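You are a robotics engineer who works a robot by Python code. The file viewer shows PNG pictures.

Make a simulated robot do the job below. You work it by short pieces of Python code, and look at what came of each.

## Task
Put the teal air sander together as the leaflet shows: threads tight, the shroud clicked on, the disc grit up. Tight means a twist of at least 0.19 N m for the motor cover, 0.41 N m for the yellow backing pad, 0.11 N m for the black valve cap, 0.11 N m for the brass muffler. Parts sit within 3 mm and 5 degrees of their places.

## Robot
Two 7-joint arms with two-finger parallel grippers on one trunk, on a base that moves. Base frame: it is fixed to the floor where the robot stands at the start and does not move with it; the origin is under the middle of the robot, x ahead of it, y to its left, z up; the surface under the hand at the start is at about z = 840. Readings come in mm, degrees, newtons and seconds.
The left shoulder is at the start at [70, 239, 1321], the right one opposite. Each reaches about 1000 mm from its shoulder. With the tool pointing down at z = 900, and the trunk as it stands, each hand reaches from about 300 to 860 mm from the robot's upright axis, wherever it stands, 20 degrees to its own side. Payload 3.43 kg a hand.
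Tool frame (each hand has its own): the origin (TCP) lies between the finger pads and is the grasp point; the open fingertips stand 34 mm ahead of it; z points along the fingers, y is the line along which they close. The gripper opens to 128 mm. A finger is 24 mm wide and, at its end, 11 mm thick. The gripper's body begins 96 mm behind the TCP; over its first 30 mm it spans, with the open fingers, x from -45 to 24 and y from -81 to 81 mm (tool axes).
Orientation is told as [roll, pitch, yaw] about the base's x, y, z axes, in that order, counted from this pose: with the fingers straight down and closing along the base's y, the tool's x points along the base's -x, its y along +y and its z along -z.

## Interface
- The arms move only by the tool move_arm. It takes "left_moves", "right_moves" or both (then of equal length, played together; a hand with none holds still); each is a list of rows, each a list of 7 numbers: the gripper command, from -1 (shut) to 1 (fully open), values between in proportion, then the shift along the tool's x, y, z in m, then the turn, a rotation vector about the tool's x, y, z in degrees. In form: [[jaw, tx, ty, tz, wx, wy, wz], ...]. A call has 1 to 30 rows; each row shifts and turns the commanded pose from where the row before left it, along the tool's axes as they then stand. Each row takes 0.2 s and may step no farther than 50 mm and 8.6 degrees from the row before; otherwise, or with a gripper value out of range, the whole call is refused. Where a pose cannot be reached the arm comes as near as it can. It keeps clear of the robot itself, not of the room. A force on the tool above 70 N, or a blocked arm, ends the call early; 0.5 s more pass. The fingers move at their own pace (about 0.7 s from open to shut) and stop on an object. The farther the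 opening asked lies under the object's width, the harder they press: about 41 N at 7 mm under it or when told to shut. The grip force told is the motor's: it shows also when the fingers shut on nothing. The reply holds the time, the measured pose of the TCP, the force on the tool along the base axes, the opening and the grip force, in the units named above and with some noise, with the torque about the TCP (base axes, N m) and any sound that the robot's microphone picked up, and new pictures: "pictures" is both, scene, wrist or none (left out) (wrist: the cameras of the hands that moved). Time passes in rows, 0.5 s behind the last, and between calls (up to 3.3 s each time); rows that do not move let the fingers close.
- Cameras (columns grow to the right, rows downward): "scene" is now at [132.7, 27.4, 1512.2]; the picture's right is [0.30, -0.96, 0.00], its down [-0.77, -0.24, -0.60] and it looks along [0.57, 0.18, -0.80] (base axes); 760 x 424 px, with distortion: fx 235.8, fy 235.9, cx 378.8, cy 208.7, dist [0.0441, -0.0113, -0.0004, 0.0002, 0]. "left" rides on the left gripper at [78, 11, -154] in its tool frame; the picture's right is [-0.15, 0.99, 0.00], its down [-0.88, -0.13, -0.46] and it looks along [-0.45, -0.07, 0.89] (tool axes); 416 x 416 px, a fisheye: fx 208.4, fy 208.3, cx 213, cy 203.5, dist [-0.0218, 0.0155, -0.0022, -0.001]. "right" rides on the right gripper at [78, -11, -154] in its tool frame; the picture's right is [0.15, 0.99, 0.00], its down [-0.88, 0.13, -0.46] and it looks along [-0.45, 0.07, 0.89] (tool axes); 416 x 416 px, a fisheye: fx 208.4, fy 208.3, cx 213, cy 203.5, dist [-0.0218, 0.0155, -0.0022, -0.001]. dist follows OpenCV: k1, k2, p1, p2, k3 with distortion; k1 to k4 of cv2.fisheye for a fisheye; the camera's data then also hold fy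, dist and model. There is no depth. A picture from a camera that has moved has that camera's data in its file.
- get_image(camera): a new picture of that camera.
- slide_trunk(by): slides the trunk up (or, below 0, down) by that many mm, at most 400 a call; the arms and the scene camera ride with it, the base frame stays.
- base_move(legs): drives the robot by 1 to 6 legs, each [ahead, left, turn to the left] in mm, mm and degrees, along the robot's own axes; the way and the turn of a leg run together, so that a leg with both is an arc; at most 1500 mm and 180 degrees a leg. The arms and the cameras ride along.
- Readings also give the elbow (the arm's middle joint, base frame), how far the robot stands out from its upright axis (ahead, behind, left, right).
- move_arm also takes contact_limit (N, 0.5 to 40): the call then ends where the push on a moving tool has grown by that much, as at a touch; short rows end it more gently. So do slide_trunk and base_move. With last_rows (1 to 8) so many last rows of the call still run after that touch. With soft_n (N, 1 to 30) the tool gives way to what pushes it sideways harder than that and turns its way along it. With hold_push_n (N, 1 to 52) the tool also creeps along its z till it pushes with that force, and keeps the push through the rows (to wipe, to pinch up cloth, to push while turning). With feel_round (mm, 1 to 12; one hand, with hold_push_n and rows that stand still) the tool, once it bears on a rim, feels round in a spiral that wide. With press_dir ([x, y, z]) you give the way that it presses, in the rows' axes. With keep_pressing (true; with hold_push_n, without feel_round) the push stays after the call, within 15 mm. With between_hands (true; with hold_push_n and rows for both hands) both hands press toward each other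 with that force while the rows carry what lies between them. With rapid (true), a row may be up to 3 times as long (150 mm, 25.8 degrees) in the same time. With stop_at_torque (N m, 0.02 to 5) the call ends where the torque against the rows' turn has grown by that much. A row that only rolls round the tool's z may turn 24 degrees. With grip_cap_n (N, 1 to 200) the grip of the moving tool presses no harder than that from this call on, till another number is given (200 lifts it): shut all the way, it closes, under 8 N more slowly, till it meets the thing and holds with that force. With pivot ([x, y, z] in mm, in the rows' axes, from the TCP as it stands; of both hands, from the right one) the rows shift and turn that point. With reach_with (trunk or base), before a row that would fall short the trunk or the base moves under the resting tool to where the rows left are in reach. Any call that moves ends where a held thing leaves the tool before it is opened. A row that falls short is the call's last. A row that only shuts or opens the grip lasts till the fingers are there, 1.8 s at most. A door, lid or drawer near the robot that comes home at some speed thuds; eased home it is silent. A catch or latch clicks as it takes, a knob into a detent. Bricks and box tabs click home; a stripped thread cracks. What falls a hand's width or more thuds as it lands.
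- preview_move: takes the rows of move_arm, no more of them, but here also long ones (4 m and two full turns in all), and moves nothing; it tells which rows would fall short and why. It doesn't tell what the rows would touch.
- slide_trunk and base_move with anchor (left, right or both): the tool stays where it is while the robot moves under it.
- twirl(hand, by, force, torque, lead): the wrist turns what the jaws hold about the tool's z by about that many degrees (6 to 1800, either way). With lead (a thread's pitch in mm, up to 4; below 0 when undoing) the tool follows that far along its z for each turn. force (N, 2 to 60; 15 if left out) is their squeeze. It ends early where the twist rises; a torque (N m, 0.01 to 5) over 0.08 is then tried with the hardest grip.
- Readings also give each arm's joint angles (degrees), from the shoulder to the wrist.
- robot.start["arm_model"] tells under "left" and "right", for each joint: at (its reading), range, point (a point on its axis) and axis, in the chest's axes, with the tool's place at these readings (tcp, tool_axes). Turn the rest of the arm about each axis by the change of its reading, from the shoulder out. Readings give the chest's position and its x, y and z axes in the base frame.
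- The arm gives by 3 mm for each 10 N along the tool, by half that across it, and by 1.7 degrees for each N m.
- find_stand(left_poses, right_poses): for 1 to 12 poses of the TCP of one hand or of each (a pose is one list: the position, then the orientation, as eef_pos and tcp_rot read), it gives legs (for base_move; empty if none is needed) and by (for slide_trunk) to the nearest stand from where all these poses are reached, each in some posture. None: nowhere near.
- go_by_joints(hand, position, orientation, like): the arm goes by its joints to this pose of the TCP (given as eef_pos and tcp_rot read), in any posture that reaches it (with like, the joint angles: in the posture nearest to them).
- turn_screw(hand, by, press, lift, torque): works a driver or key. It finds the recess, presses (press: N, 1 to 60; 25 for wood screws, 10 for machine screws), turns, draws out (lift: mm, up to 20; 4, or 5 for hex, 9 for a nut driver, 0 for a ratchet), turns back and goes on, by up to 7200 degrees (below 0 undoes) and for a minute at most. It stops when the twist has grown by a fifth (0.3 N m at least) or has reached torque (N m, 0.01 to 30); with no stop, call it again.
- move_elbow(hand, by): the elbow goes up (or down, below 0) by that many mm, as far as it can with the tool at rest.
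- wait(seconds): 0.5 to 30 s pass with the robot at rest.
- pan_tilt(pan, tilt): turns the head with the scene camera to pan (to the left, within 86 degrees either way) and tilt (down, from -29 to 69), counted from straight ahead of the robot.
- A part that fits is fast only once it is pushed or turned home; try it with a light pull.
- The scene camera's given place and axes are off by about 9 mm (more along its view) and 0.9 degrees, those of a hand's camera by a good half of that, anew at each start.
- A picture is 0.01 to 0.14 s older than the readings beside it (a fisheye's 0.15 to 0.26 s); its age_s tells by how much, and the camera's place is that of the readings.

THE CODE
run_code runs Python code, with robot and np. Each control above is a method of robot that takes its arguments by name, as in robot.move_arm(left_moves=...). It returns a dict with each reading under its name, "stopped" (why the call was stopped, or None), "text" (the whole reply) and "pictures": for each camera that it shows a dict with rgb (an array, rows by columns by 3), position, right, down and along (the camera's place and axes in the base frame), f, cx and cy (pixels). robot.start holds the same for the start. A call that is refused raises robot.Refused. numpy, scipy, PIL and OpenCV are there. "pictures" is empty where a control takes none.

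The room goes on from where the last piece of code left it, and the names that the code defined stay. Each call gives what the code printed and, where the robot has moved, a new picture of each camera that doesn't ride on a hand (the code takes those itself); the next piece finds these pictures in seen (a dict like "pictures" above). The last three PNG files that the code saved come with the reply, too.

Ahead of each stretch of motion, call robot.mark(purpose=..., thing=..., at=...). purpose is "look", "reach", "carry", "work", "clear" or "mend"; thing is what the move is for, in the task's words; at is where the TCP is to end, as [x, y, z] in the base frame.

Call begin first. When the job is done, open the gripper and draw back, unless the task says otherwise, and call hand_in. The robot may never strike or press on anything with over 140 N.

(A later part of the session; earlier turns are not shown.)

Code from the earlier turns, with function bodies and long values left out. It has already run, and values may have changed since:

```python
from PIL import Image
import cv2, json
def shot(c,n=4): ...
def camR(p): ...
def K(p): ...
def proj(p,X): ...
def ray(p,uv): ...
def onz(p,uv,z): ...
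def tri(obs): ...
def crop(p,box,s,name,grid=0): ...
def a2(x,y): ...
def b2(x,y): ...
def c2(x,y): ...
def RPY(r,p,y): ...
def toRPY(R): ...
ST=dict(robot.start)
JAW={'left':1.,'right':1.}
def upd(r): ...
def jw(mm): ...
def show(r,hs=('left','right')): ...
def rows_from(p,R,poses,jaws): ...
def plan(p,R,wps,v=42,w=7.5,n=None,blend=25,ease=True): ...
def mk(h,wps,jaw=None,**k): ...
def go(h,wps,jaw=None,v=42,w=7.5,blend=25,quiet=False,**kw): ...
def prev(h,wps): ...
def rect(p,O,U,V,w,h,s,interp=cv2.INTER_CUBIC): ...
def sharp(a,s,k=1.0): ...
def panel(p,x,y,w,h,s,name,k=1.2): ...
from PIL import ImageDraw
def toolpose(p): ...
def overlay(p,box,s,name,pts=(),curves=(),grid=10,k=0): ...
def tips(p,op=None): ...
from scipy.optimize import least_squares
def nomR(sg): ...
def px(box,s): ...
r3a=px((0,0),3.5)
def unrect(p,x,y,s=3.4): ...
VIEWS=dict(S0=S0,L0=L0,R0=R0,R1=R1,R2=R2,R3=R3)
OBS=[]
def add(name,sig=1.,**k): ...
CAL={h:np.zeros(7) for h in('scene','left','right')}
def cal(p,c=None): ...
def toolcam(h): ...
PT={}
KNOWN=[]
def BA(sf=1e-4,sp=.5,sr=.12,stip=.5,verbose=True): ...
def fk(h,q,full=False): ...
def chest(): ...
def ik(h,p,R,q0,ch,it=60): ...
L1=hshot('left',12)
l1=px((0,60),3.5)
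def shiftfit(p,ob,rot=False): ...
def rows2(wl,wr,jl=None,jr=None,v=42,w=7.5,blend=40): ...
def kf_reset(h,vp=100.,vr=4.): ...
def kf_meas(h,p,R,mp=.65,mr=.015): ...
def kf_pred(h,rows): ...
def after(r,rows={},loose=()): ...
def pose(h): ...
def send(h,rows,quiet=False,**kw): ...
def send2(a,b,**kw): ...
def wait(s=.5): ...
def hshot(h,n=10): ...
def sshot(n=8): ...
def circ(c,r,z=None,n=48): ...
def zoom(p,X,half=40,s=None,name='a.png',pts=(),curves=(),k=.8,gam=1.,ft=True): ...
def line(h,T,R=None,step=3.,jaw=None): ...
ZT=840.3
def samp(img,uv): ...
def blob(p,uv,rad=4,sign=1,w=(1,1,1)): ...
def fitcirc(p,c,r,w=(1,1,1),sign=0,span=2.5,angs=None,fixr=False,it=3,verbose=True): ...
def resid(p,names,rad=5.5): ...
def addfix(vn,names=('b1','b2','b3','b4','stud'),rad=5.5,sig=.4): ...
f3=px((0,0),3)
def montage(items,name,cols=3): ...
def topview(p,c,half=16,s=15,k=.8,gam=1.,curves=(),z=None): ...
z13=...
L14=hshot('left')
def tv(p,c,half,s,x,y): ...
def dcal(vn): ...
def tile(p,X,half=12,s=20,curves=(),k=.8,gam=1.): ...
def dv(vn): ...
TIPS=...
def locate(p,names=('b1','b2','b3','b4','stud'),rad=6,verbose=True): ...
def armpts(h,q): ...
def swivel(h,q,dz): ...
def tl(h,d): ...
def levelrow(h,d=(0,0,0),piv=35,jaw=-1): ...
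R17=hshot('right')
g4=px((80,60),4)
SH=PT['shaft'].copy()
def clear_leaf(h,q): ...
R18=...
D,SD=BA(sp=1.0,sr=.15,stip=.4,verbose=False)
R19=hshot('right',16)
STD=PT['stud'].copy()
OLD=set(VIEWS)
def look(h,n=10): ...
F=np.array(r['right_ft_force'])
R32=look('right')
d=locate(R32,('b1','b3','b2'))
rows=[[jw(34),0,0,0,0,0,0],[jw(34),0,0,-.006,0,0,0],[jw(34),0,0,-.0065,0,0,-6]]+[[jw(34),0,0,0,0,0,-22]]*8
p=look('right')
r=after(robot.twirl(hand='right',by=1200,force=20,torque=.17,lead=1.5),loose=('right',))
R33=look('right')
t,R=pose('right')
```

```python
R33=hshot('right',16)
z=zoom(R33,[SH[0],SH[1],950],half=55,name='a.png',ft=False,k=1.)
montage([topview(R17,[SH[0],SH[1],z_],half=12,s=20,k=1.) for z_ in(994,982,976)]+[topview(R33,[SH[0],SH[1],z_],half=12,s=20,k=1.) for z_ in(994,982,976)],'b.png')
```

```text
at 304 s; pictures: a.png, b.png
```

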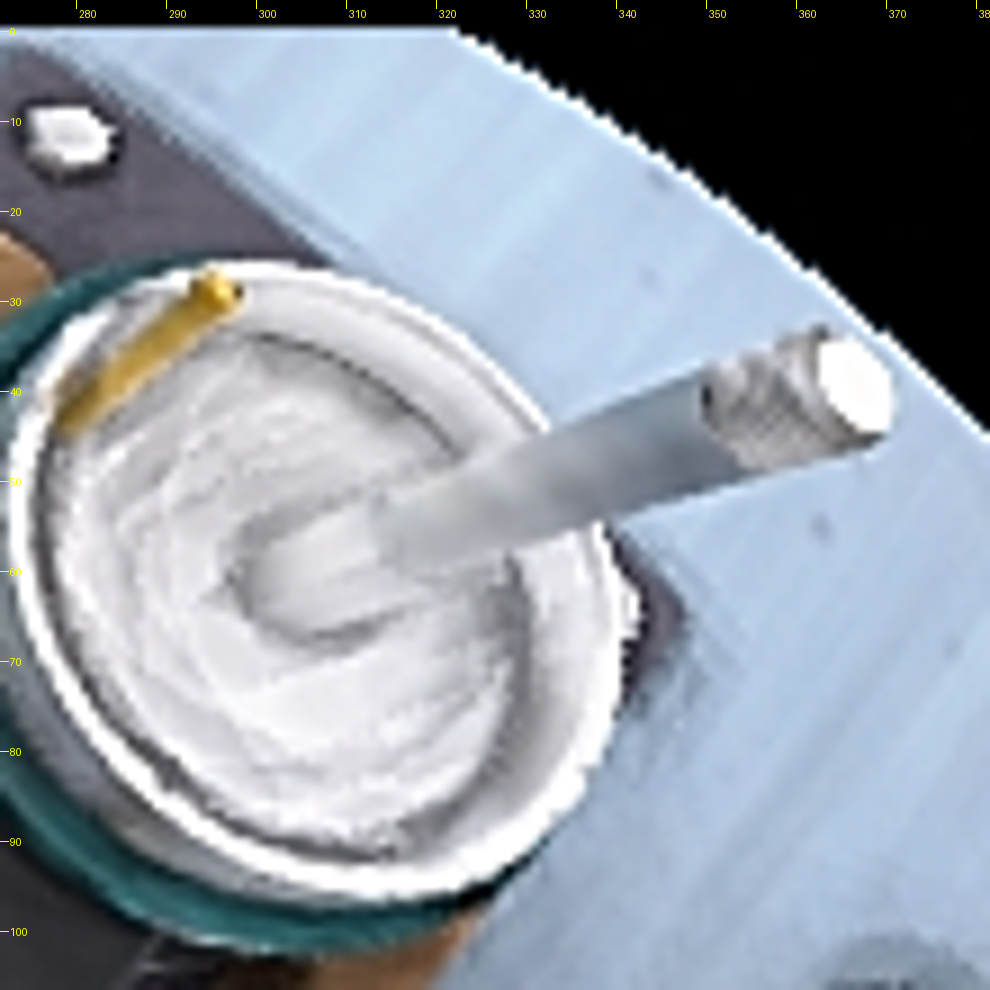

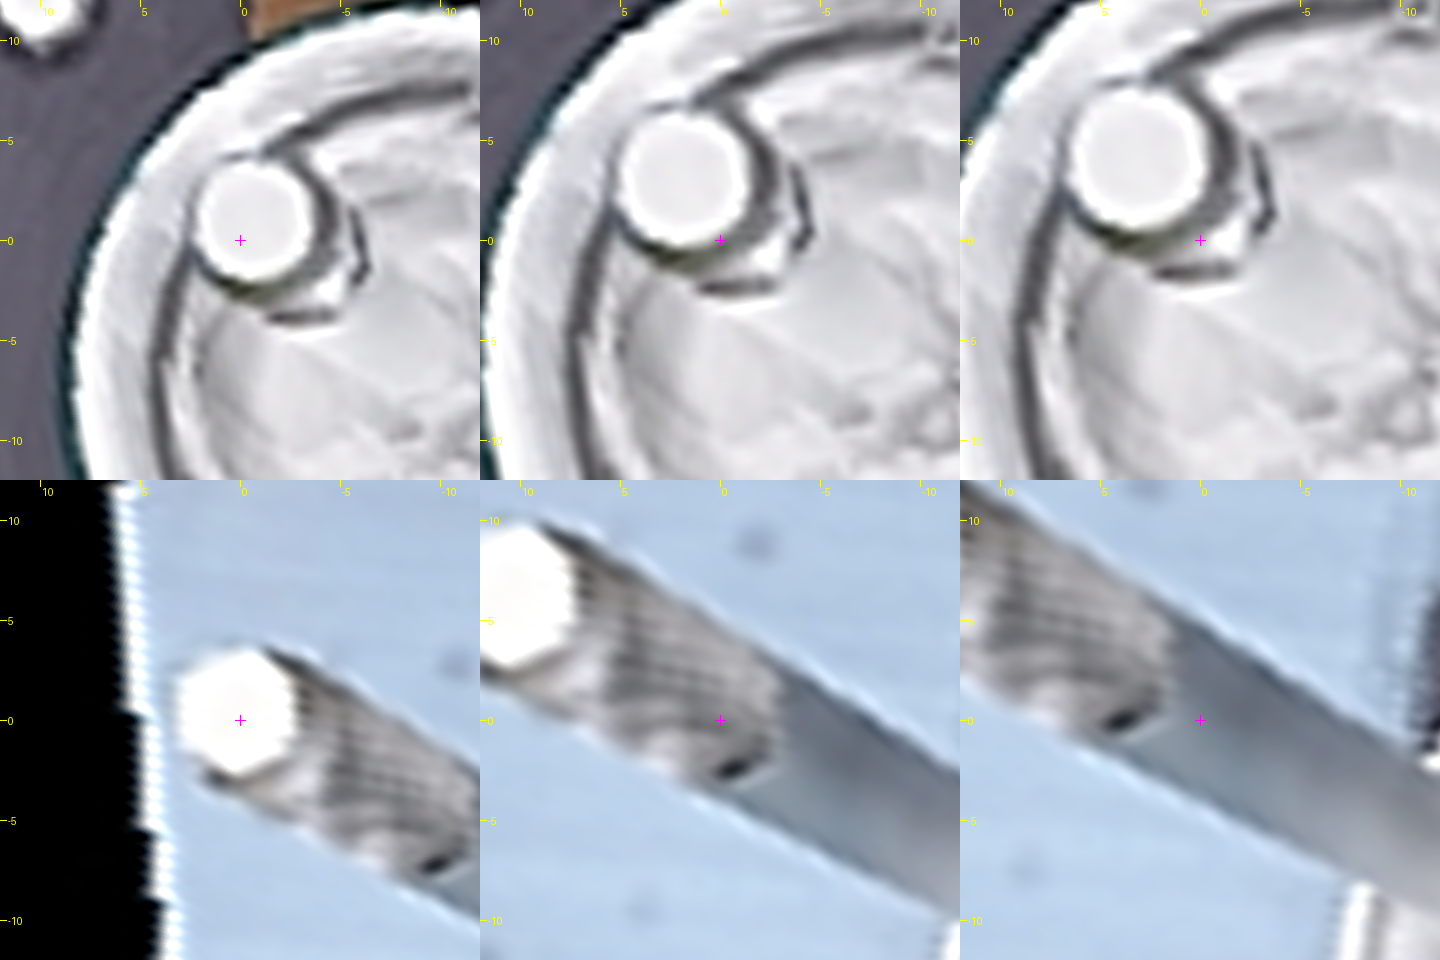

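```python
z33=z
VIEWS['R33']=R33
add('shaft',.35,R33=z33(857,386)); add('pin',.4,R33=z33(220,290)); add('b2',.5,R33=z33(70,135)); add('b1',.4,R33=g4(333,438)); add('bearing',.4,R33=g4(514,732))
VIEWS['R32']=R32; add('b3',.4,R32=g4(677,308)); add('bearing',.4,R32=g4(879,326))
add('captop',.5,R32=g4(268,512),R33=g4(662,352),R17=g4(516,543))
add('pinfoot',.7,R33=z33(62,425),R17=px((185,30),10)(188,490),L13=z13(498,268),L14=r3a(292,748))
for vn in('R22','R28'): addfix(vn,('b1','b3','stud'),6)
add('bearing',.4,R22=f3(547,255))
import inspect
_BA=BA
def BA2(verbose=False,sp=.5,spo=1.8,sr=.12,stip=.4):
    names=sorted({o[0] for o in OBS if sum(q[0]==o[0] for q in OBS)>1 or any(k[0]==o[0] for k in KNOWN)}); vs=list(VIEWS); hs=['scene','left','right']
    X0=[PT[n] if n in PT else tri([(cal(VIEWS[o[1]]),o[2]) for o in OBS if o[0]==n])[0] for n in names]
    x0=np.r_[np.concatenate([CAL[h] for h in hs]),np.zeros(6*len(vs)),np.ravel(X0)]
    byv={v:[o for o in OBS if o[1]==v and o[0] in names] for v in vs}; nv=len(vs); idx={n:i for i,n in enumerate(names)}
    def res(x,det=False,pat=None):
        C={h:x[7*i:7*i+7] for i,h in enumerate(hs)}; D=x[21:21+6*nv].reshape(-1,6); X=x[21+6*nv:].reshape(-1,3)
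        out=[];dd=[]
        for i,v in enumerate(vs):
            p=VIEWS[v]; c=C[p['hand']].copy(); c[:6]+=D[i]; ob=byv[v]; hi=hs.index(p['hand'])
            if ob:
                q=cal(p,c); e=proj(q,X[[idx[o[0]] for o in ob]])-np.array([o[2] for o in ob]); out.append((e/np.array([o[3] for o in ob])[:,None]).ravel())
                if det: dd+=[(o[0],v,ee.round(1)) for o,ee in zip(ob,e) if np.abs(ee).max()>1.1]
                if pat is not None:
                    for o in ob: pat+=[list(range(7*hi,7*hi+7))+list(range(21+6*i,27+6*i))+[21+6*nv+3*idx[o[0]]+k for k in range(3)]]*2
            s_=spo if (v in OLD or v in('R22',)) else sp
            out.append(D[i]/np.array([s_]*3+[sr*(1.5 if s_==spo else 1)]*3))
            if pat is not None: pat+=[[21+6*i+k] for k in range(6)]
        tc={h:cal(toolcam(h),C[h]) for h in('left','right')}
        for h,P_,uv in TIPS:
            e=proj(tc[h],P_)[0]-uv; out.append(e/stip); hi=hs.index(h)
            if pat is not None: pat+=[list(range(7*hi,7*hi+7))]*2
        for n,ax,val,s in KNOWN:
            out.append([(X[idx[n]][ax]-val)/s])
            if pat is not None: pat+=[[21+6*nv+3*idx[n]+ax]]
        for hi,h in enumerate(hs):
            k=1 if h=='scene' else .6
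            out.append(C[h]/np.array([7*k,7*k,25*k,.8*k,.8*k,.8*k,1e-4]))
            if pat is not None: pat+=[[7*hi+k] for k in range(7)]
        if det: return C,D,X,dd
        return np.concatenate(out)
    pat=[]; r0=res(x0,pat=pat); M=np.zeros((len(r0),len(x0)),bool)
    for i,p_ in enumerate(pat): M[i,p_]=True
    from scipy.optimize._numdiff import approx_derivative,group_columns
    from scipy.sparse import csc_matrix
    Ms=csc_matrix(M); gr=group_columns(Ms)
    s=least_squares(res,x0,jac=lambda x:approx_derivative(res,x,sparsity=(Ms,gr)).toarray(),loss='soft_l1',f_scale=2,x_scale='jac',max_nfev=25)
    C,D_,X,dd=res(s.x,True); CAL.update(C); PT.update(dict(zip(names,X)))
    sd=np.sqrt(np.diag(np.linalg.inv(s.jac.T@s.jac))); print('cost',round(s.cost,1),len(s.fun),len(s.x))
    for i,h in enumerate(hs[1:]): print(h,C[h].round(2))
    if verbose:
        for d in dd: print(d)
    global D,SD
    D=dict(zip(vs,D_)); SD=dict(zip(names,sd[21+6*nv:].reshape(-1,3)))
BA2(True)
for n in('boss','stud','shaft','pin','pinfoot','captop','bearing','b1','b2','b3','b4'): print(n,PT[n].round(1),SD[n].round(1))
SH=PT['shaft'].copy()
def vsel(v,X,half,s,curves): return tile(dv(v),X,half=half,s=s,curves=curves)
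cv=[circ(SH,34,921),circ(SH,30,921),circ(SH,29,910)]
montage([vsel(v,[SH[0],SH[1],915],48,7,cv) for v in('R33','R17','L13','L14')],'a.png',cols=2)
```

```text
cost 97.4 799 324
left [-1.42 -1.61 -3.07 -0.27  0.35  0.36 -0.  ]
right [ 2.32 -3.38 16.58 -0.4   0.29  0.05  0.  ]
('shaft', 'R0', array([0.7, 1.2]))
('cw', 'R0', array([-1.2, -0.1]))
('valve', 'R2', array([-0.3,  1.2]))
('pinfoot', 'L13', array([-1.6, -0.5]))
('pinfoot', 'L14', array([ 0.2, -1.7]))
('b1', 'L20', array([1.2, 0. ]))
('pinfoot', 'R33', array([ 2. , -0.9]))
boss [535.8 274.5 918.2] [0.4 0.4 0.8]
stud [531.  224.5 900.4] [0.3 0.3 0.8]
shaft [544.5 369.4 994. ] [0.4 0.5 0.7]
pin [518.  371.9 944.3] [0.4 0.5 0.8]
pinfoot [517.9 369.9 910.9] [0.6 0.7 1.5]
captop [535.3 274.4 930.3] [0.4 0.4 1. ]
bearing [581.3 126.1 845.8] [0.5 0.6 1.1]
b1 [480.9 197.  850.7] [0.4 0.4 1. ]
b2 [502.9 435.8 852.1] [0.5 0.6 1. ]
b3 [574.9 188.1 851.1] [0.4 0.4 1. ]
b4 [596.8 426.9 852.1] [0.8 0.8 2. ]
at 304 s; pictures: t.png, a.png
```

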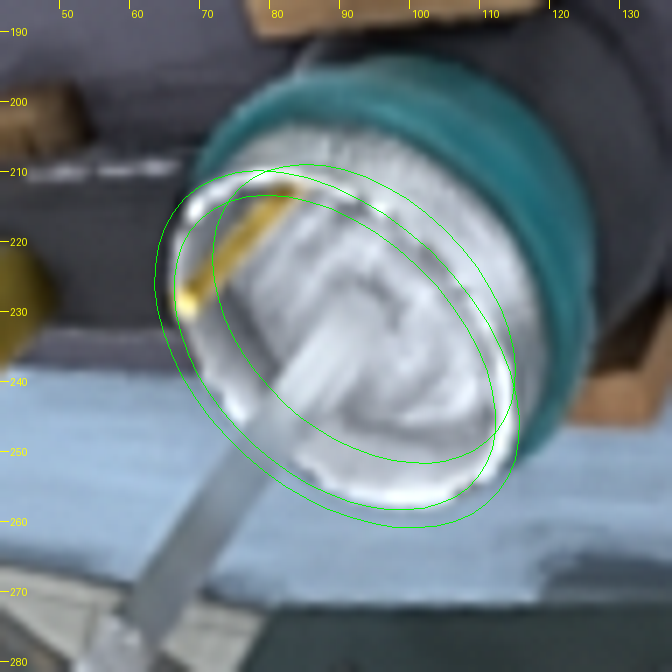

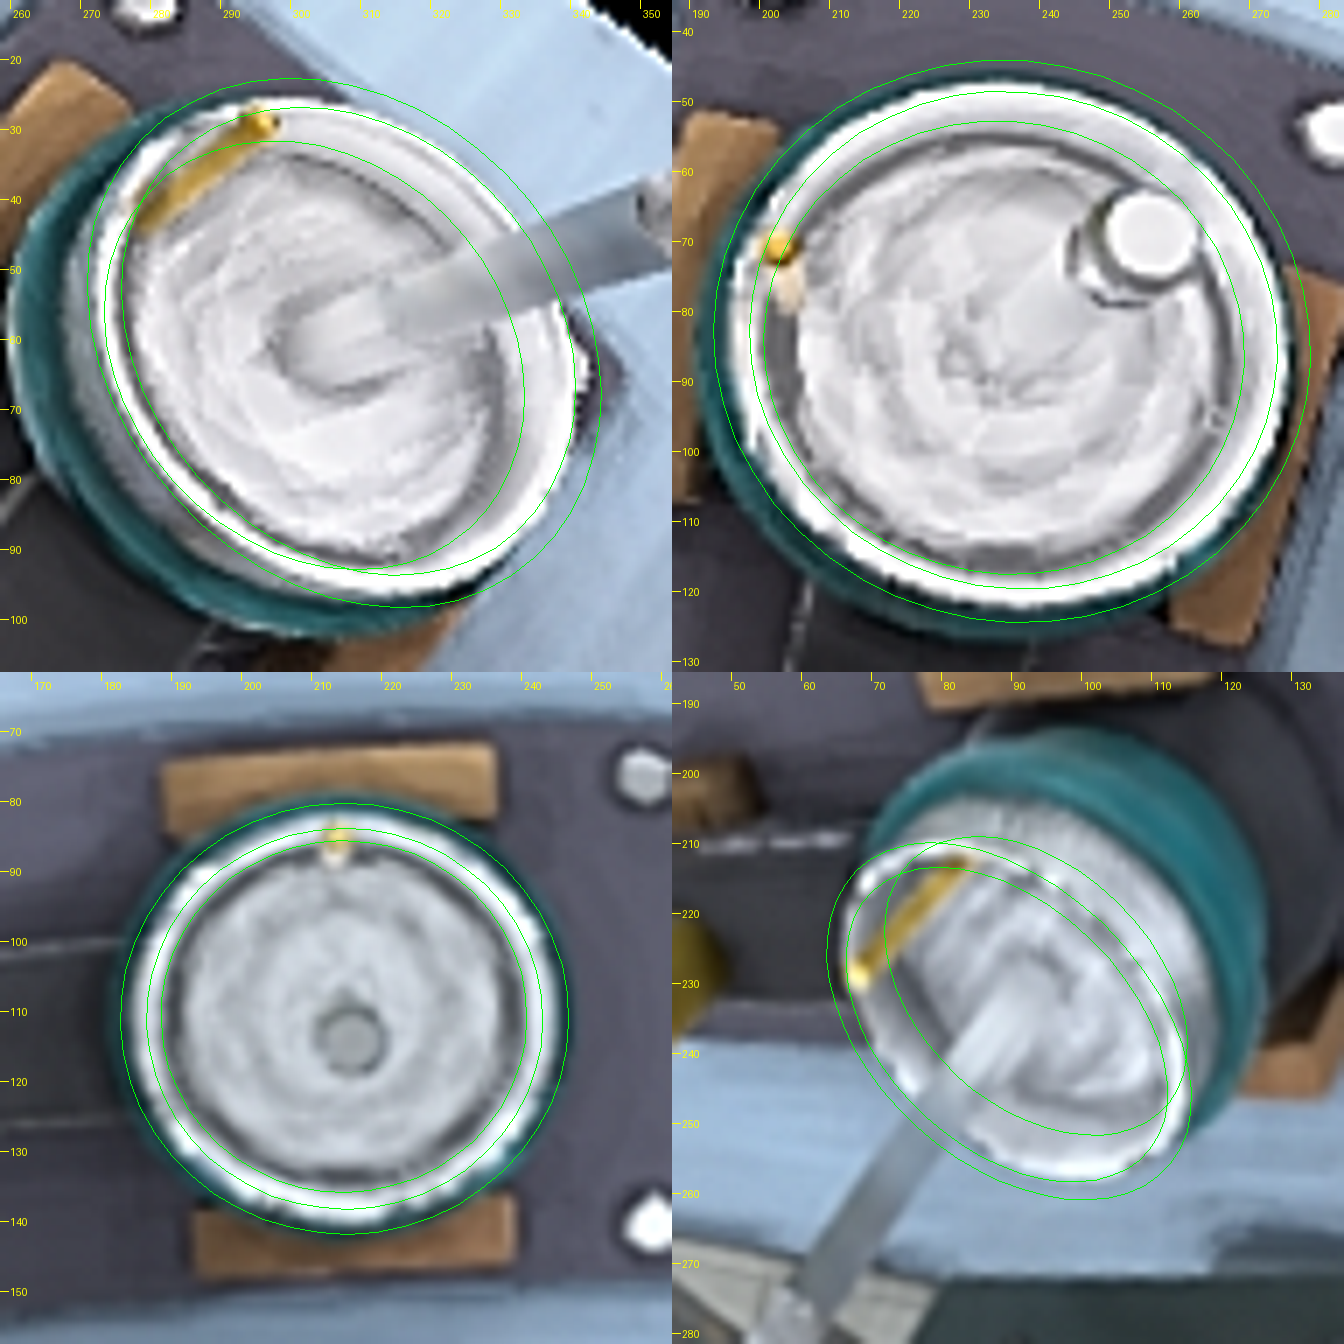

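```python
OBS[:]=[o for o in OBS if o[0]!='pinfoot']
L22=hshot('left',16); t,R=pose('left'); print(t,toRPY(R))
BP,rr=fitcirc(L22,[901.5,515.5,ZT+6],28,w=(-1,0,1),sign=-1,span=3,angs=range(-55,140,5))
h_,hr=fitcirc(L22,BP,5.5,w=(0,0,1),sign=1,span=2.5)
def polar(p,c,r0,r1,a0,a1,s=20,k=.8,gam=1.):
    q=cal(p); img=sharp(p['rgb'],1.,k) if k else p['rgb']; rs=np.arange(r1,r0,-1/s); A=np.arange(a0,a1,np.degrees(1/s/((r0+r1)/2)))
    X=np.array(c,float)+np.stack([rs[:,None]*np.cos(np.radians(A))[None],rs[:,None]*np.sin(np.radians(A))[None],0*rs[:,None]*A[None]],-1)
    uv=proj(q,X.reshape(-1,3)).astype(np.float32).reshape(X.shape[:2]+(2,)); a=cv2.remap(img,uv[...,0],uv[...,1],cv2.INTER_CUBIC)
    im=Image.fromarray(((a/255.)**gam*255).astype(np.uint8)); d=ImageDraw.Draw(im); st=5 if a1-a0<100 else 20
    for x in range(int(np.ceil(a0/st))*st,int(a1),st):
        u=(x-a0)/(a1-a0)*im.width; d.line([(u,0),(u,8)],fill=(255,255,0)); d.text((u+2,8),str(x),fill=(255,255,0))
    for r_ in range(int(np.ceil(r0/5))*5,int(r1),5): d.line([(0,(r1-r_)*s),(8,(r1-r_)*s)],fill=(255,255,0)); d.text((10,(r1-r_)*s-5),str(r_),fill=(255,255,0))
    return im
montage([topview(L22,BP,half=35,s=9,curves=[circ(BP,rr)],gam=.8),polar(L22,BP,15,35,185,250,s=20,gam=.7)],'a.png')
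RO,rr=fitcirc(R19,[832.4,-205.3,864],17.5,sign=-1)
montage([topview(R19,RO,half=22,s=14,curves=[circ(RO,rr)]),topview(R18,RO,half=22,s=14)],'b.png')
```

```text
[901.86146555 515.77138376 934.67509789] [ 0.12298107  0.05127882 42.89608393]
circle [902.55 513.34 846.3 ] r 28.8 n 39 mad 0.11
circle [902.07 513.58 846.3 ] r 4.92 n 60 mad 0.24
circle [ 833.32 -205.16  864.  ] r 17.63 n 52 mad 0.23
at 304 s; pictures: a.png, b.png
```

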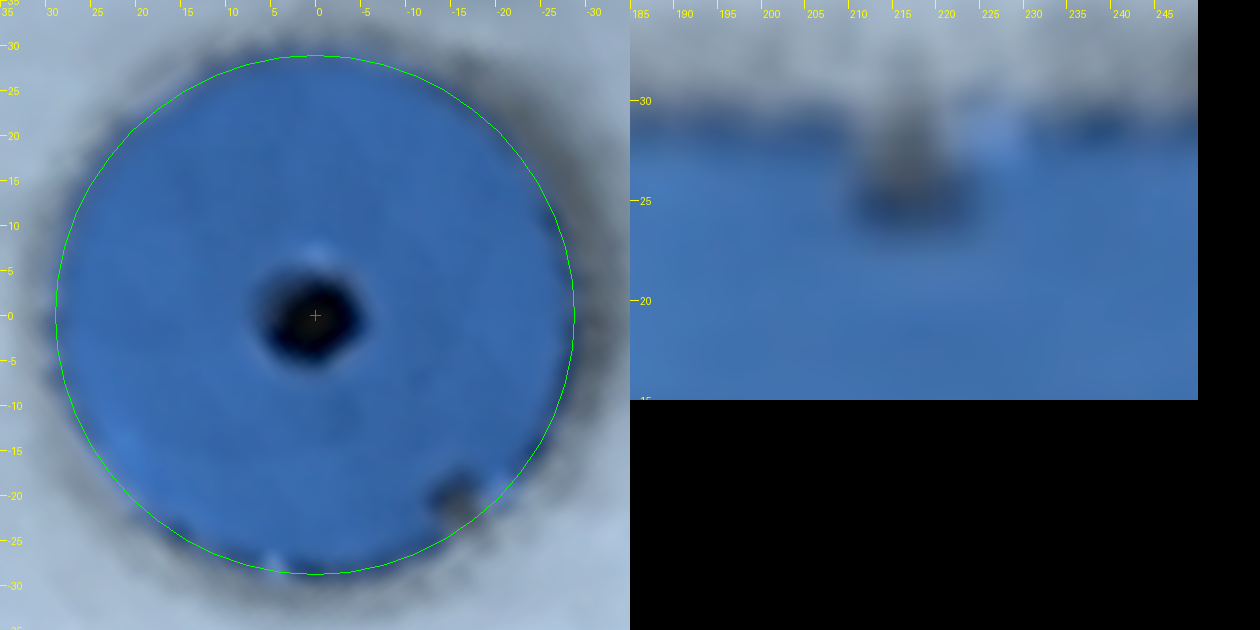

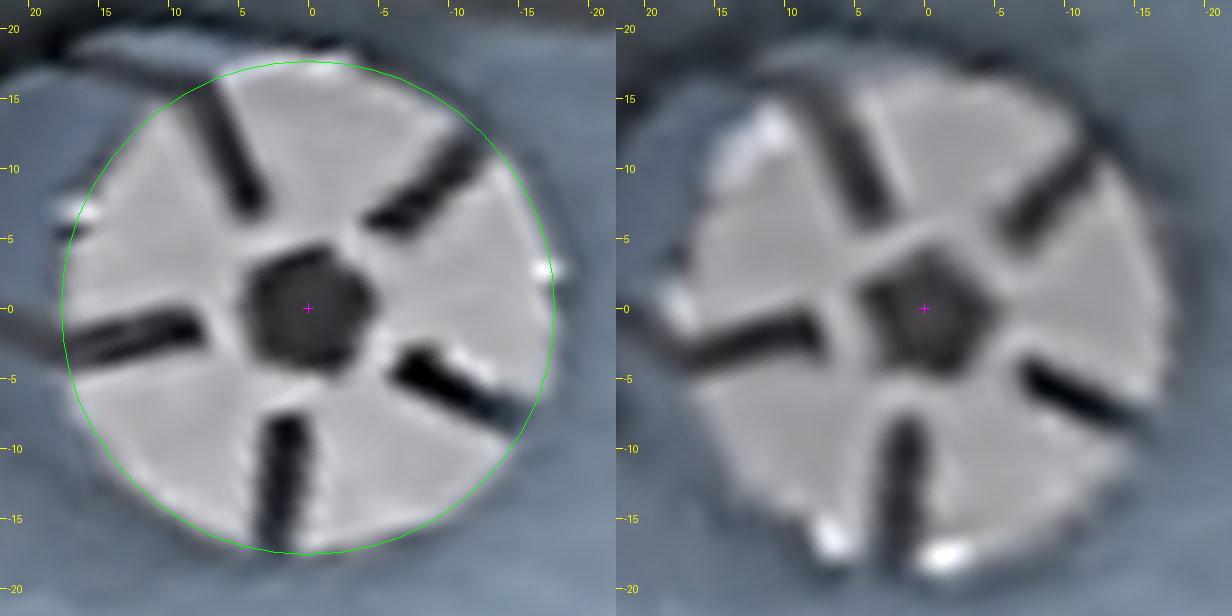

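```python
t,R=pose('right'); Rr=RPY(0,0,-80); Rb=RPY(0,0,42.7)
wr=[(t+[0,0,55],RPY(0,0,-70)),((560,40,1010),RPY(0,0,-70)),((590,-300,990),Rr),((845,-290,960),Rr),((835,-208,925),Rr)]
r=prev('right',wr+[((833,-205,883),Rr)])
if 'every row' in r['text']:
    robot.mark(purpose='reach',thing='rotor',at=[833,-205,925])
    r=go('right',wr,jaw=jw(52),blend=70); print(r['right_elbow'],clear_leaf('right',r['right_joint angles']))
    robot.mark(purpose='reach',thing='blue end plate',at=[902.3,513.5,877])
    r=go('left',[((902.3,513.5,877),Rb)],jaw=jw(72),v=22)
    L23=look('left'); t,R=pose('left')
    c,rr=fitcirc(L23,BP,28.5,w=(-1,0,1),sign=-1,span=3,angs=range(-15,100,5),fixr=True); h_,hr=fitcirc(L23,BP,5,w=(0,0,1),sign=1,span=2.5); print(t,c-t,h_-t)
    z=zoom(L23,BP,half=48,curves=[circ(t,28.5,ZT+6)],gam=.8)
```

```text
every row is in reach
t 309.8 stopped None
  right [834.2, -208.9, 924.8] [0.2, 0.1, -79.7] F [-0.2, 0.5, -0.4] T [-0.04, -0.01, -0.04] open 51.7 grip 0.0 J [71.0, 53.3, -82.9, 69.2, -97.7, 77.9, -84.1]
  > right joints allow a turn about the tool's z of: [260.0, -80.0]
  est [ 834.4 -208.7  924.8] [  0.1   0.1 -79.8]
[503.5, -267.1, 1239.1] 99.3643036948393
t 311.5 stopped None
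  left [901.6, 514.1, 877.3] [0.0, -0.4, 42.8] F [0.7, 0.0, -0.2] T [-0.01, -0.01, -0.02] open 74.1 grip 0.0 J [68.7, 24.6, -81.3, 61.2, 72.6, -80.1, 79.4]
  > left joints allow a turn about the tool's z of: [250.0, -100.0]
  est [902.1 513.6 877.1] [ 0.  -0.  42.7]
circle [902.3  514.06 846.3 ] r 28.5 n 23 mad 0.18
circle [900.76 513.23 846.3 ] r 4.5 n 59 mad 0.28
[902.03591669 513.81752097 876.87442839] [  0.26750063   0.24471093 -30.57442839] [ -1.27125109  -0.58581162 -30.57442839]
at 312 s; pictures: scene, a.png
```

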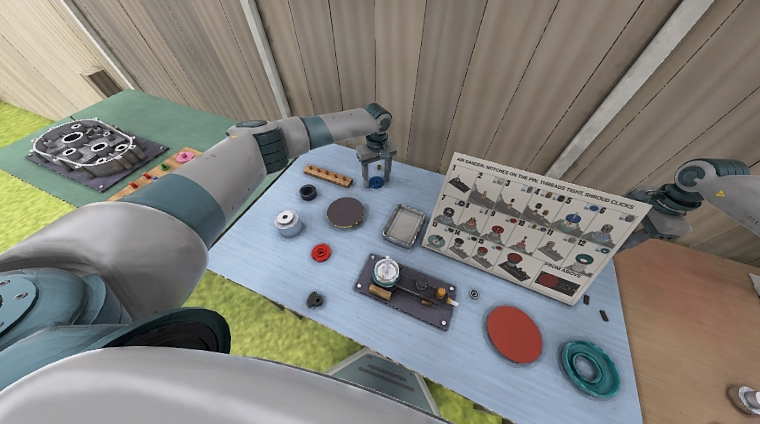

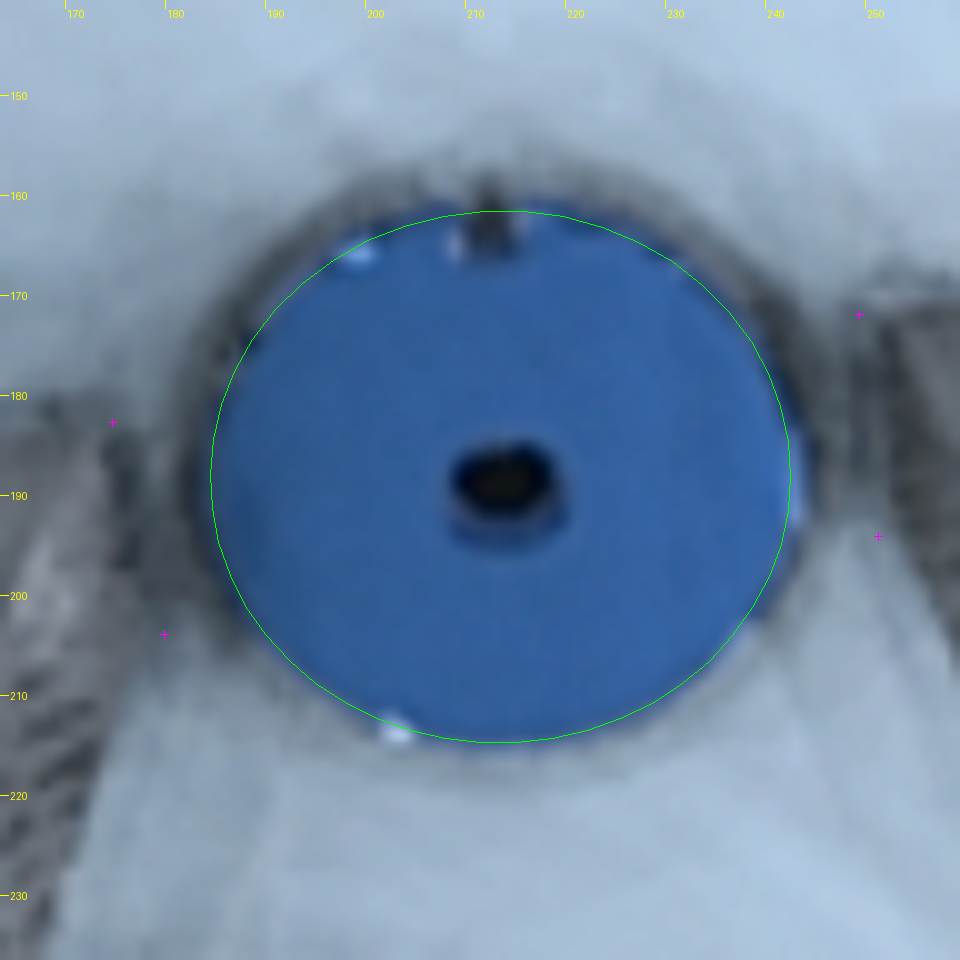

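```python
r=send('left',[[-1,0,0,0,0,0,0]],grip_cap_n=22)
t,R=pose('left'); PLb=t[2]-ZT
Rp=RPY(0,0,.4)
wps=[(t+[0,0,50],Rb),((700,440,1030),RPY(0,0,20)),((590,385,1050),RPY(0,0,3)),((SH[0],SH[1],1048),Rp)]
r=prev('left',wps+[((SH[0],SH[1],953),Rp)])
if 'every row' in r['text'] and 54<ST['left_opening']<59:
    robot.mark(purpose='carry',thing='blue end plate',at=[SH[0],SH[1],955])
    r=go('left',wps,blend=50)
    L24=look('left',14); t,R=pose('left'); print(t)
    z=zoom(L24,t-[0,0,40],half=55,curves=[circ(t+R@[0,0,PLb-6],28.5),circ(SH,3.1),circ(PT['pin'],1.7)],gam=.8)
    crop(L24,(0,0,416,300),3,'b.png',20)
```

```text
t 313.1 stopped None
  left [901.5, 514.1, 877.4] [0.1, -0.3, 42.8] F [-0.4, 0.4, -0.2] T [-0.01, 0.03, -0.02] open 56.8 grip 19.4 J [68.7, 24.6, -81.2, 61.0, 72.7, -80.2, 79.2]
  > left joints allow a turn about the tool's z of: [250.0, -100.0]
  est [902.  513.9 876.9] [ 0.  -0.1 42.7]
every row is in reach
t 316.3 stopped None
  left [546.0, 369.9, 1047.0] [0.0, -0.1, 0.5] F [0.1, -0.1, -0.8] T [0.0, 0.01, -0.01] open 56.8 grip 19.4 J [76.4, 26.0, -83.0, 137.6, 82.1, -99.7, 110.6]
  > left joints allow a turn about the tool's z of: [280.0, -60.0]
  est [ 545.7  369.8 1047.2] [ 0.  -0.1  0.5]
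[ 545.37227514  370.11286979 1047.08164692]
at 317 s; pictures: scene, a.png, b.png
```

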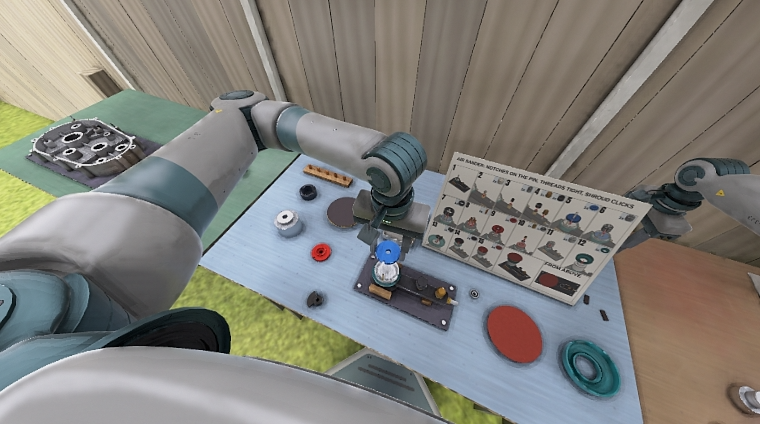

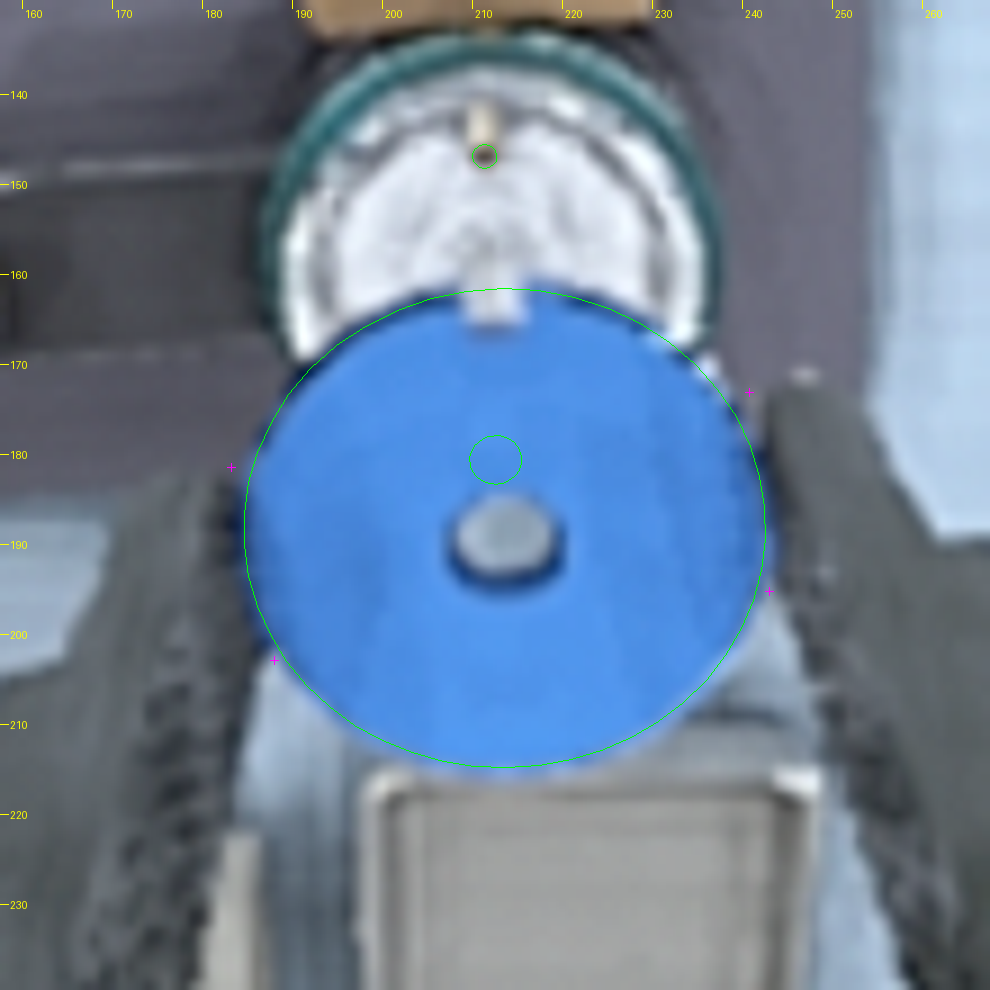

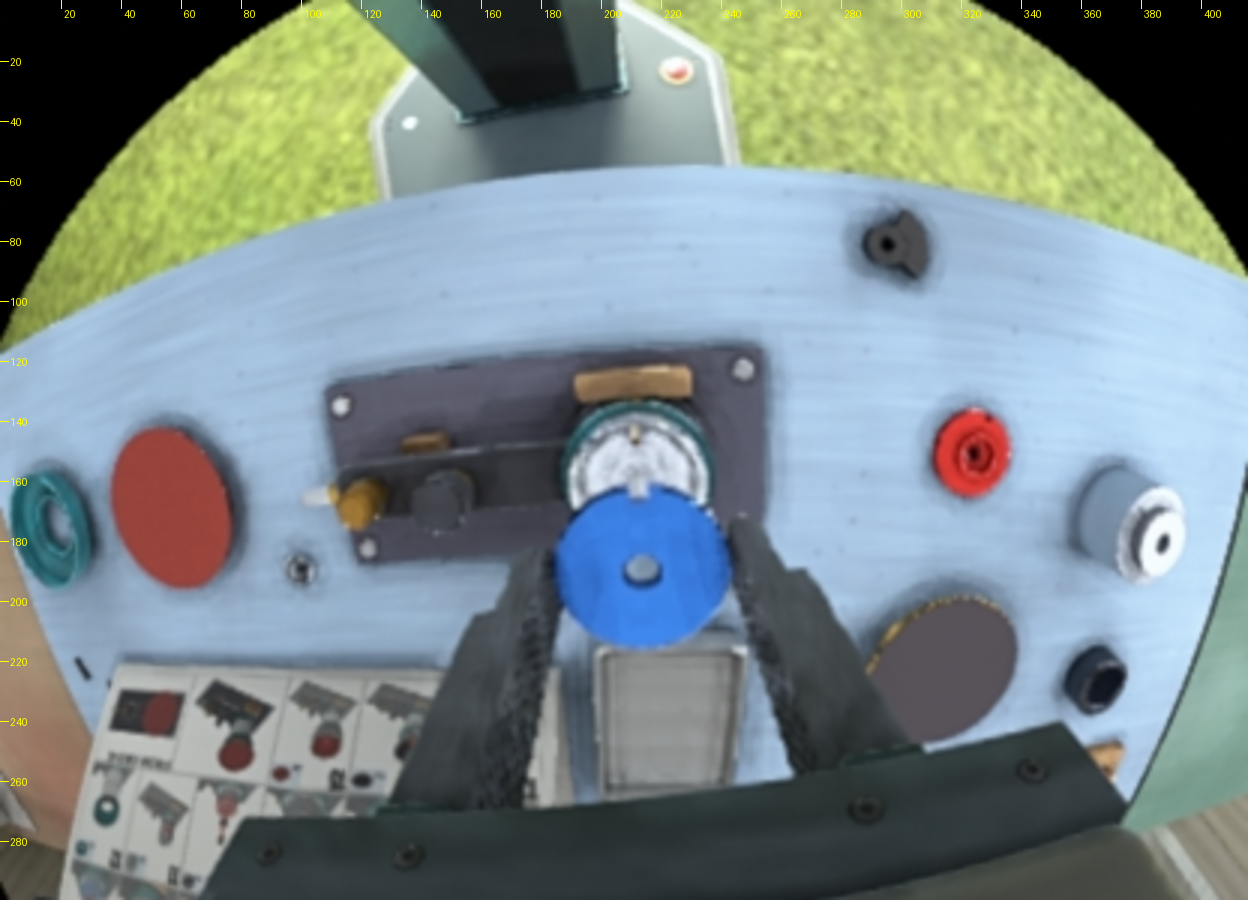

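```python
def down(h,xy,z1,R,step=2.,lim=3.,first=None,jaw=None,**kw):
    t,Q=pose(h); j=JAW[h] if jaw is None else jaw
    z0=t[2] if first is None else first
    ps=[] if first is None else [p for p,_ in plan(t,Q,[((xy[0],xy[1],z0),R)],v=max(step*2,6),ease=False)]
    n=int(np.ceil((z0-z1)/step)); ps+=[np.array([xy[0],xy[1],z]) for z in np.linspace(z0,z1,n+1)[1:]]
    return send(h,rows_from(t,Q,[(p,R) for p in ps],[j]*len(ps)),contact_limit=lim,**kw)
r=down('left',(543.9,369.4),984,Rp,step=4,first=1036)
L25=look('left'); t,R=pose('left'); print(t)
z=zoom(L25,t-[0,0,35],half=42,curves=[circ(t+R@[-.6,0,PLb-6],29),circ(SH,3.1),circ(PT['pin'],1.7)],gam=.8)
```

```text
t 321.0 stopped None
  left [543.1, 368.6, 984.5] [0.0, -0.2, 0.5] F [0.6, -0.3, -0.6] T [-0.01, -0.01, 0.02] open 56.8 grip 19.3 J [70.2, 26.6, -88.4, 135.6, 71.9, -97.5, 108.0]
  > left joints allow a turn about the tool's z of: [290.0, -70.0]
  est [543.6 369.1 984.2] [ 0.  -0.1  0.4]
[543.46741048 369.29206362 984.55082629]
at 322 s; pictures: scene, a.png
```

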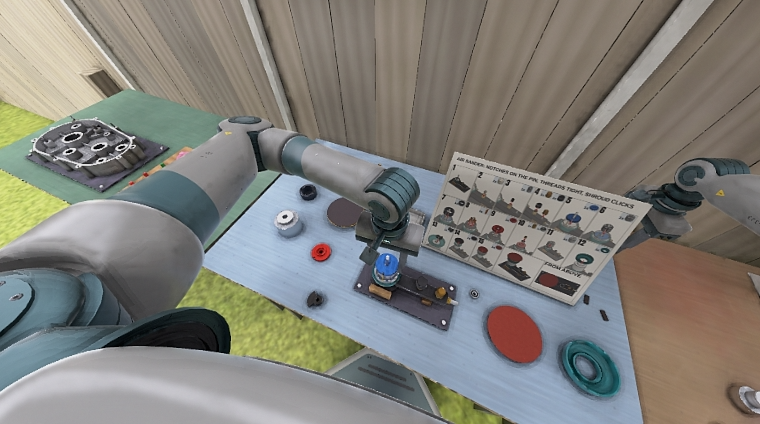

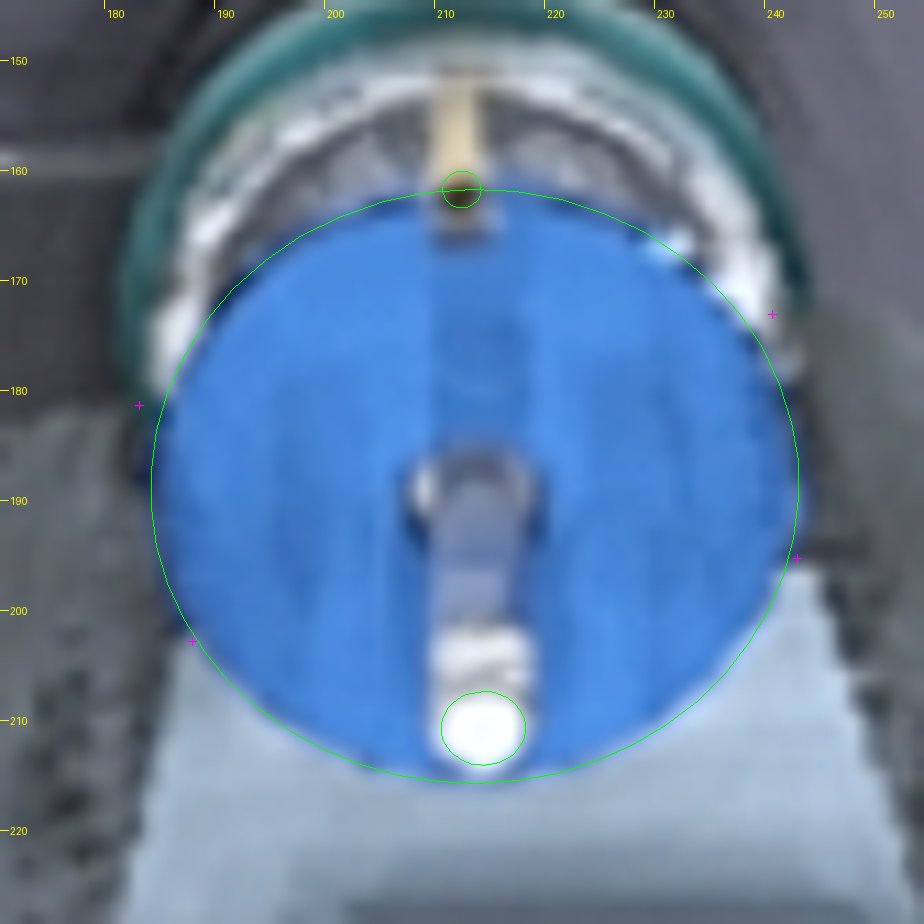

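```python
r=down('left',(544.0,369.5),950,Rp,step=1.5,first=962,lim=3.5)
L26=look('left'); t,R=pose('left'); print(t,ST['left_ft_force'],ST['left_wrist_torque'])
z=zoom(L26,t-[0,0,35],half=42,curves=[circ(t+R@[-.6,0,PLb-6],29),circ(SH,32,920)],gam=.8)
```

```text
t 324.7 stopped stopped in row 12 (left hand): the force on the tool changed by as much as was asked; the commanded pose now lies on the row's line, as far along as the tool got
  left [542.8, 369.5, 952.5] [0.0, -0.2, 0.5] F [0.7, 0.8, -0.4] T [-0.04, -0.01, 0.0] open 56.8 grip 19.6 J [67.1, 27.2, -90.8, 133.9, 67.0, -95.9, 106.0]
  > left joints allow a turn about the tool's z of: [290.0, -70.0]
  > stopped in row 12 (left hand): the force on the tool changed by as much as was asked; the commanded pose now lies on the row's line, as far along as the tool got
  est [542.8 369.5 952.5] [ 0.  -0.2  0.5]
[542.86592269 369.82090507 952.49790255] [-0.1, 0.2, -1.0] [0.01, -0.03, 0.0]
at 325 s; pictures: scene, a.png
```

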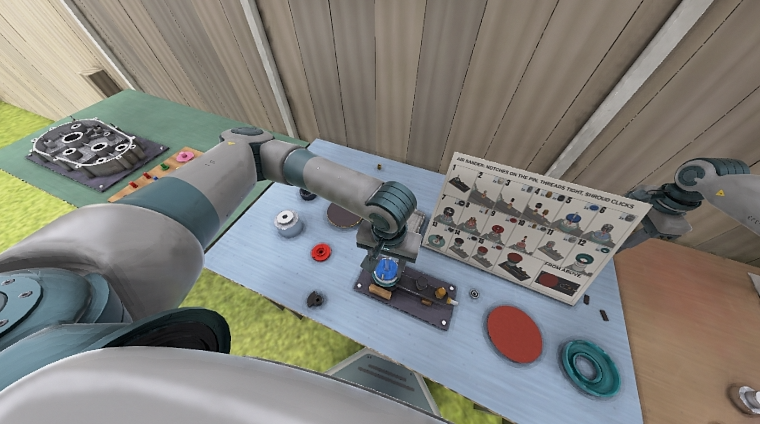

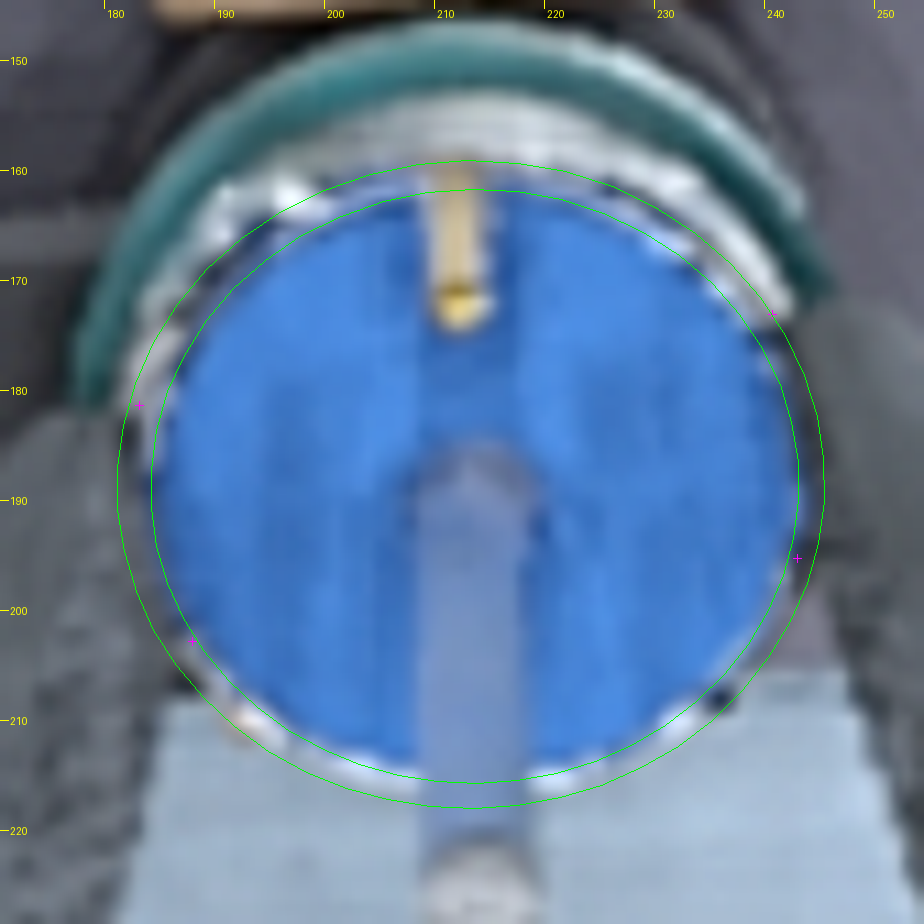

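```python
robot.mark(purpose='clear',thing='blue end plate',at=[544,370,1045])
r=send('left',[[jw(70),0,0,0,0,0,0]]*2)
L27=look('left'); t,R=pose('left'); print(t)
z=zoom(L27,t-[0,0,35],half=42,curves=[circ(SH,29,914),circ(SH,32,919)],gam=.8)
```

```text
t 326.0 stopped None
  left [543.1, 369.8, 952.4] [0.1, -0.1, 0.5] F [0.7, -1.2, 0.2] T [-0.01, 0.04, -0.02] open 70.6 grip 0.1 J [67.1, 27.3, -90.8, 133.8, 67.1, -95.9, 105.9]
  > left joints allow a turn about the tool's z of: [290.0, -70.0]
  est [542.9 369.8 952.5] [ 0.  -0.2  0.5]
[543.02857359 369.98423424 952.32784559]
at 327 s; pictures: scene, a.png
```

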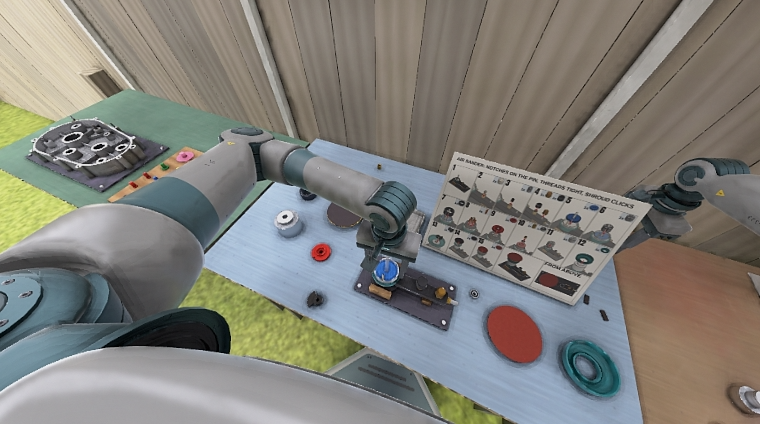

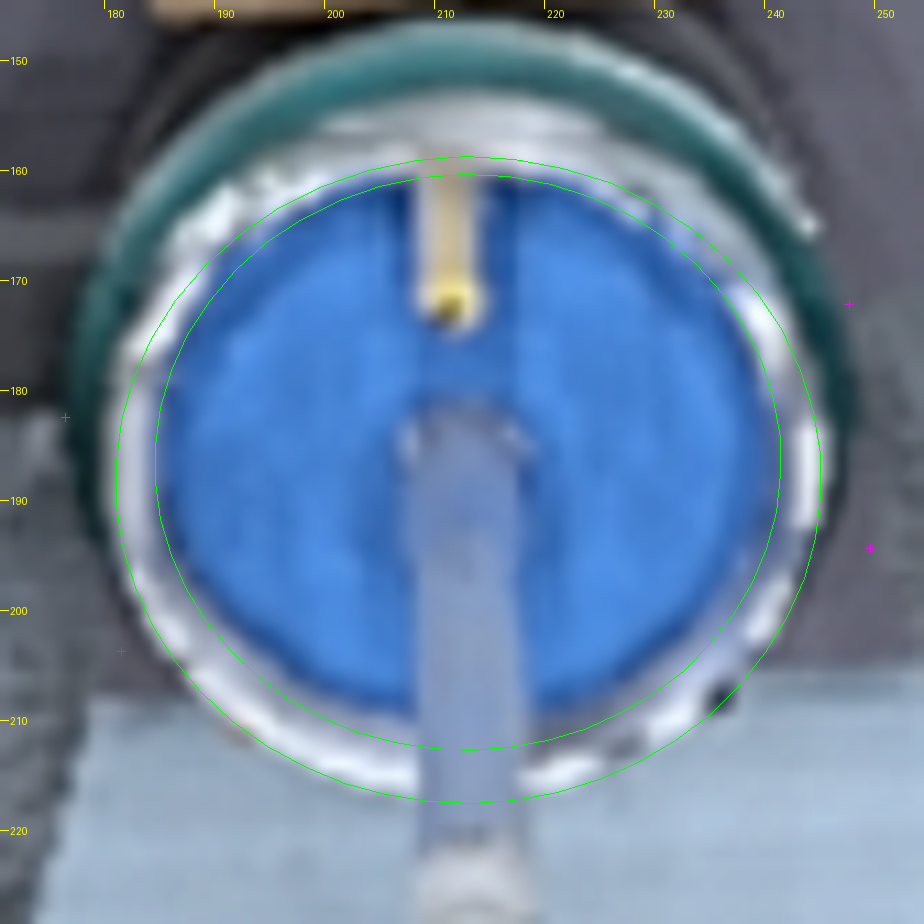

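```python
VIEWS['L22']=L22; VIEWS['L24']=L24; VIEWS['L27']=L27
addfix('L24',('b1','b2','b3'),4.5); add('pin',.35,L24=px((158,130),9)(484,156),L27=z(451,302)); add('bearing',.5,L24=f3(301,568)); add('cw',.5,L24=f3(887,244)); add('red',.5,L24=f3(974,453)); add('cover',.5,L24=f3(1163,543))
add('blue',.4,L22=proj(cal(L22),[902.3,513.5,846.3])[0])
CY,e=tri([(cal(L22),f3(1133,564)),(cal(L1),l1(627,527)),(cal(L24),f3(1103,684)),(cal(L14),(0,0))][:3]); print(CY,e)
CY[2]=ZT+24
montage([topview(p,CY,half=40,s=6,gam=.5,curves=[circ(CY,29)]) for p in(L22,L1,L24)],'a.png')
```

```text
[766.15115498 734.589823   859.2769598 ] [array([ 0.57, -0.09]), array([0.22, 0.19]), array([-0.41, -0.06])]
at 327 s; pictures: a.png
```

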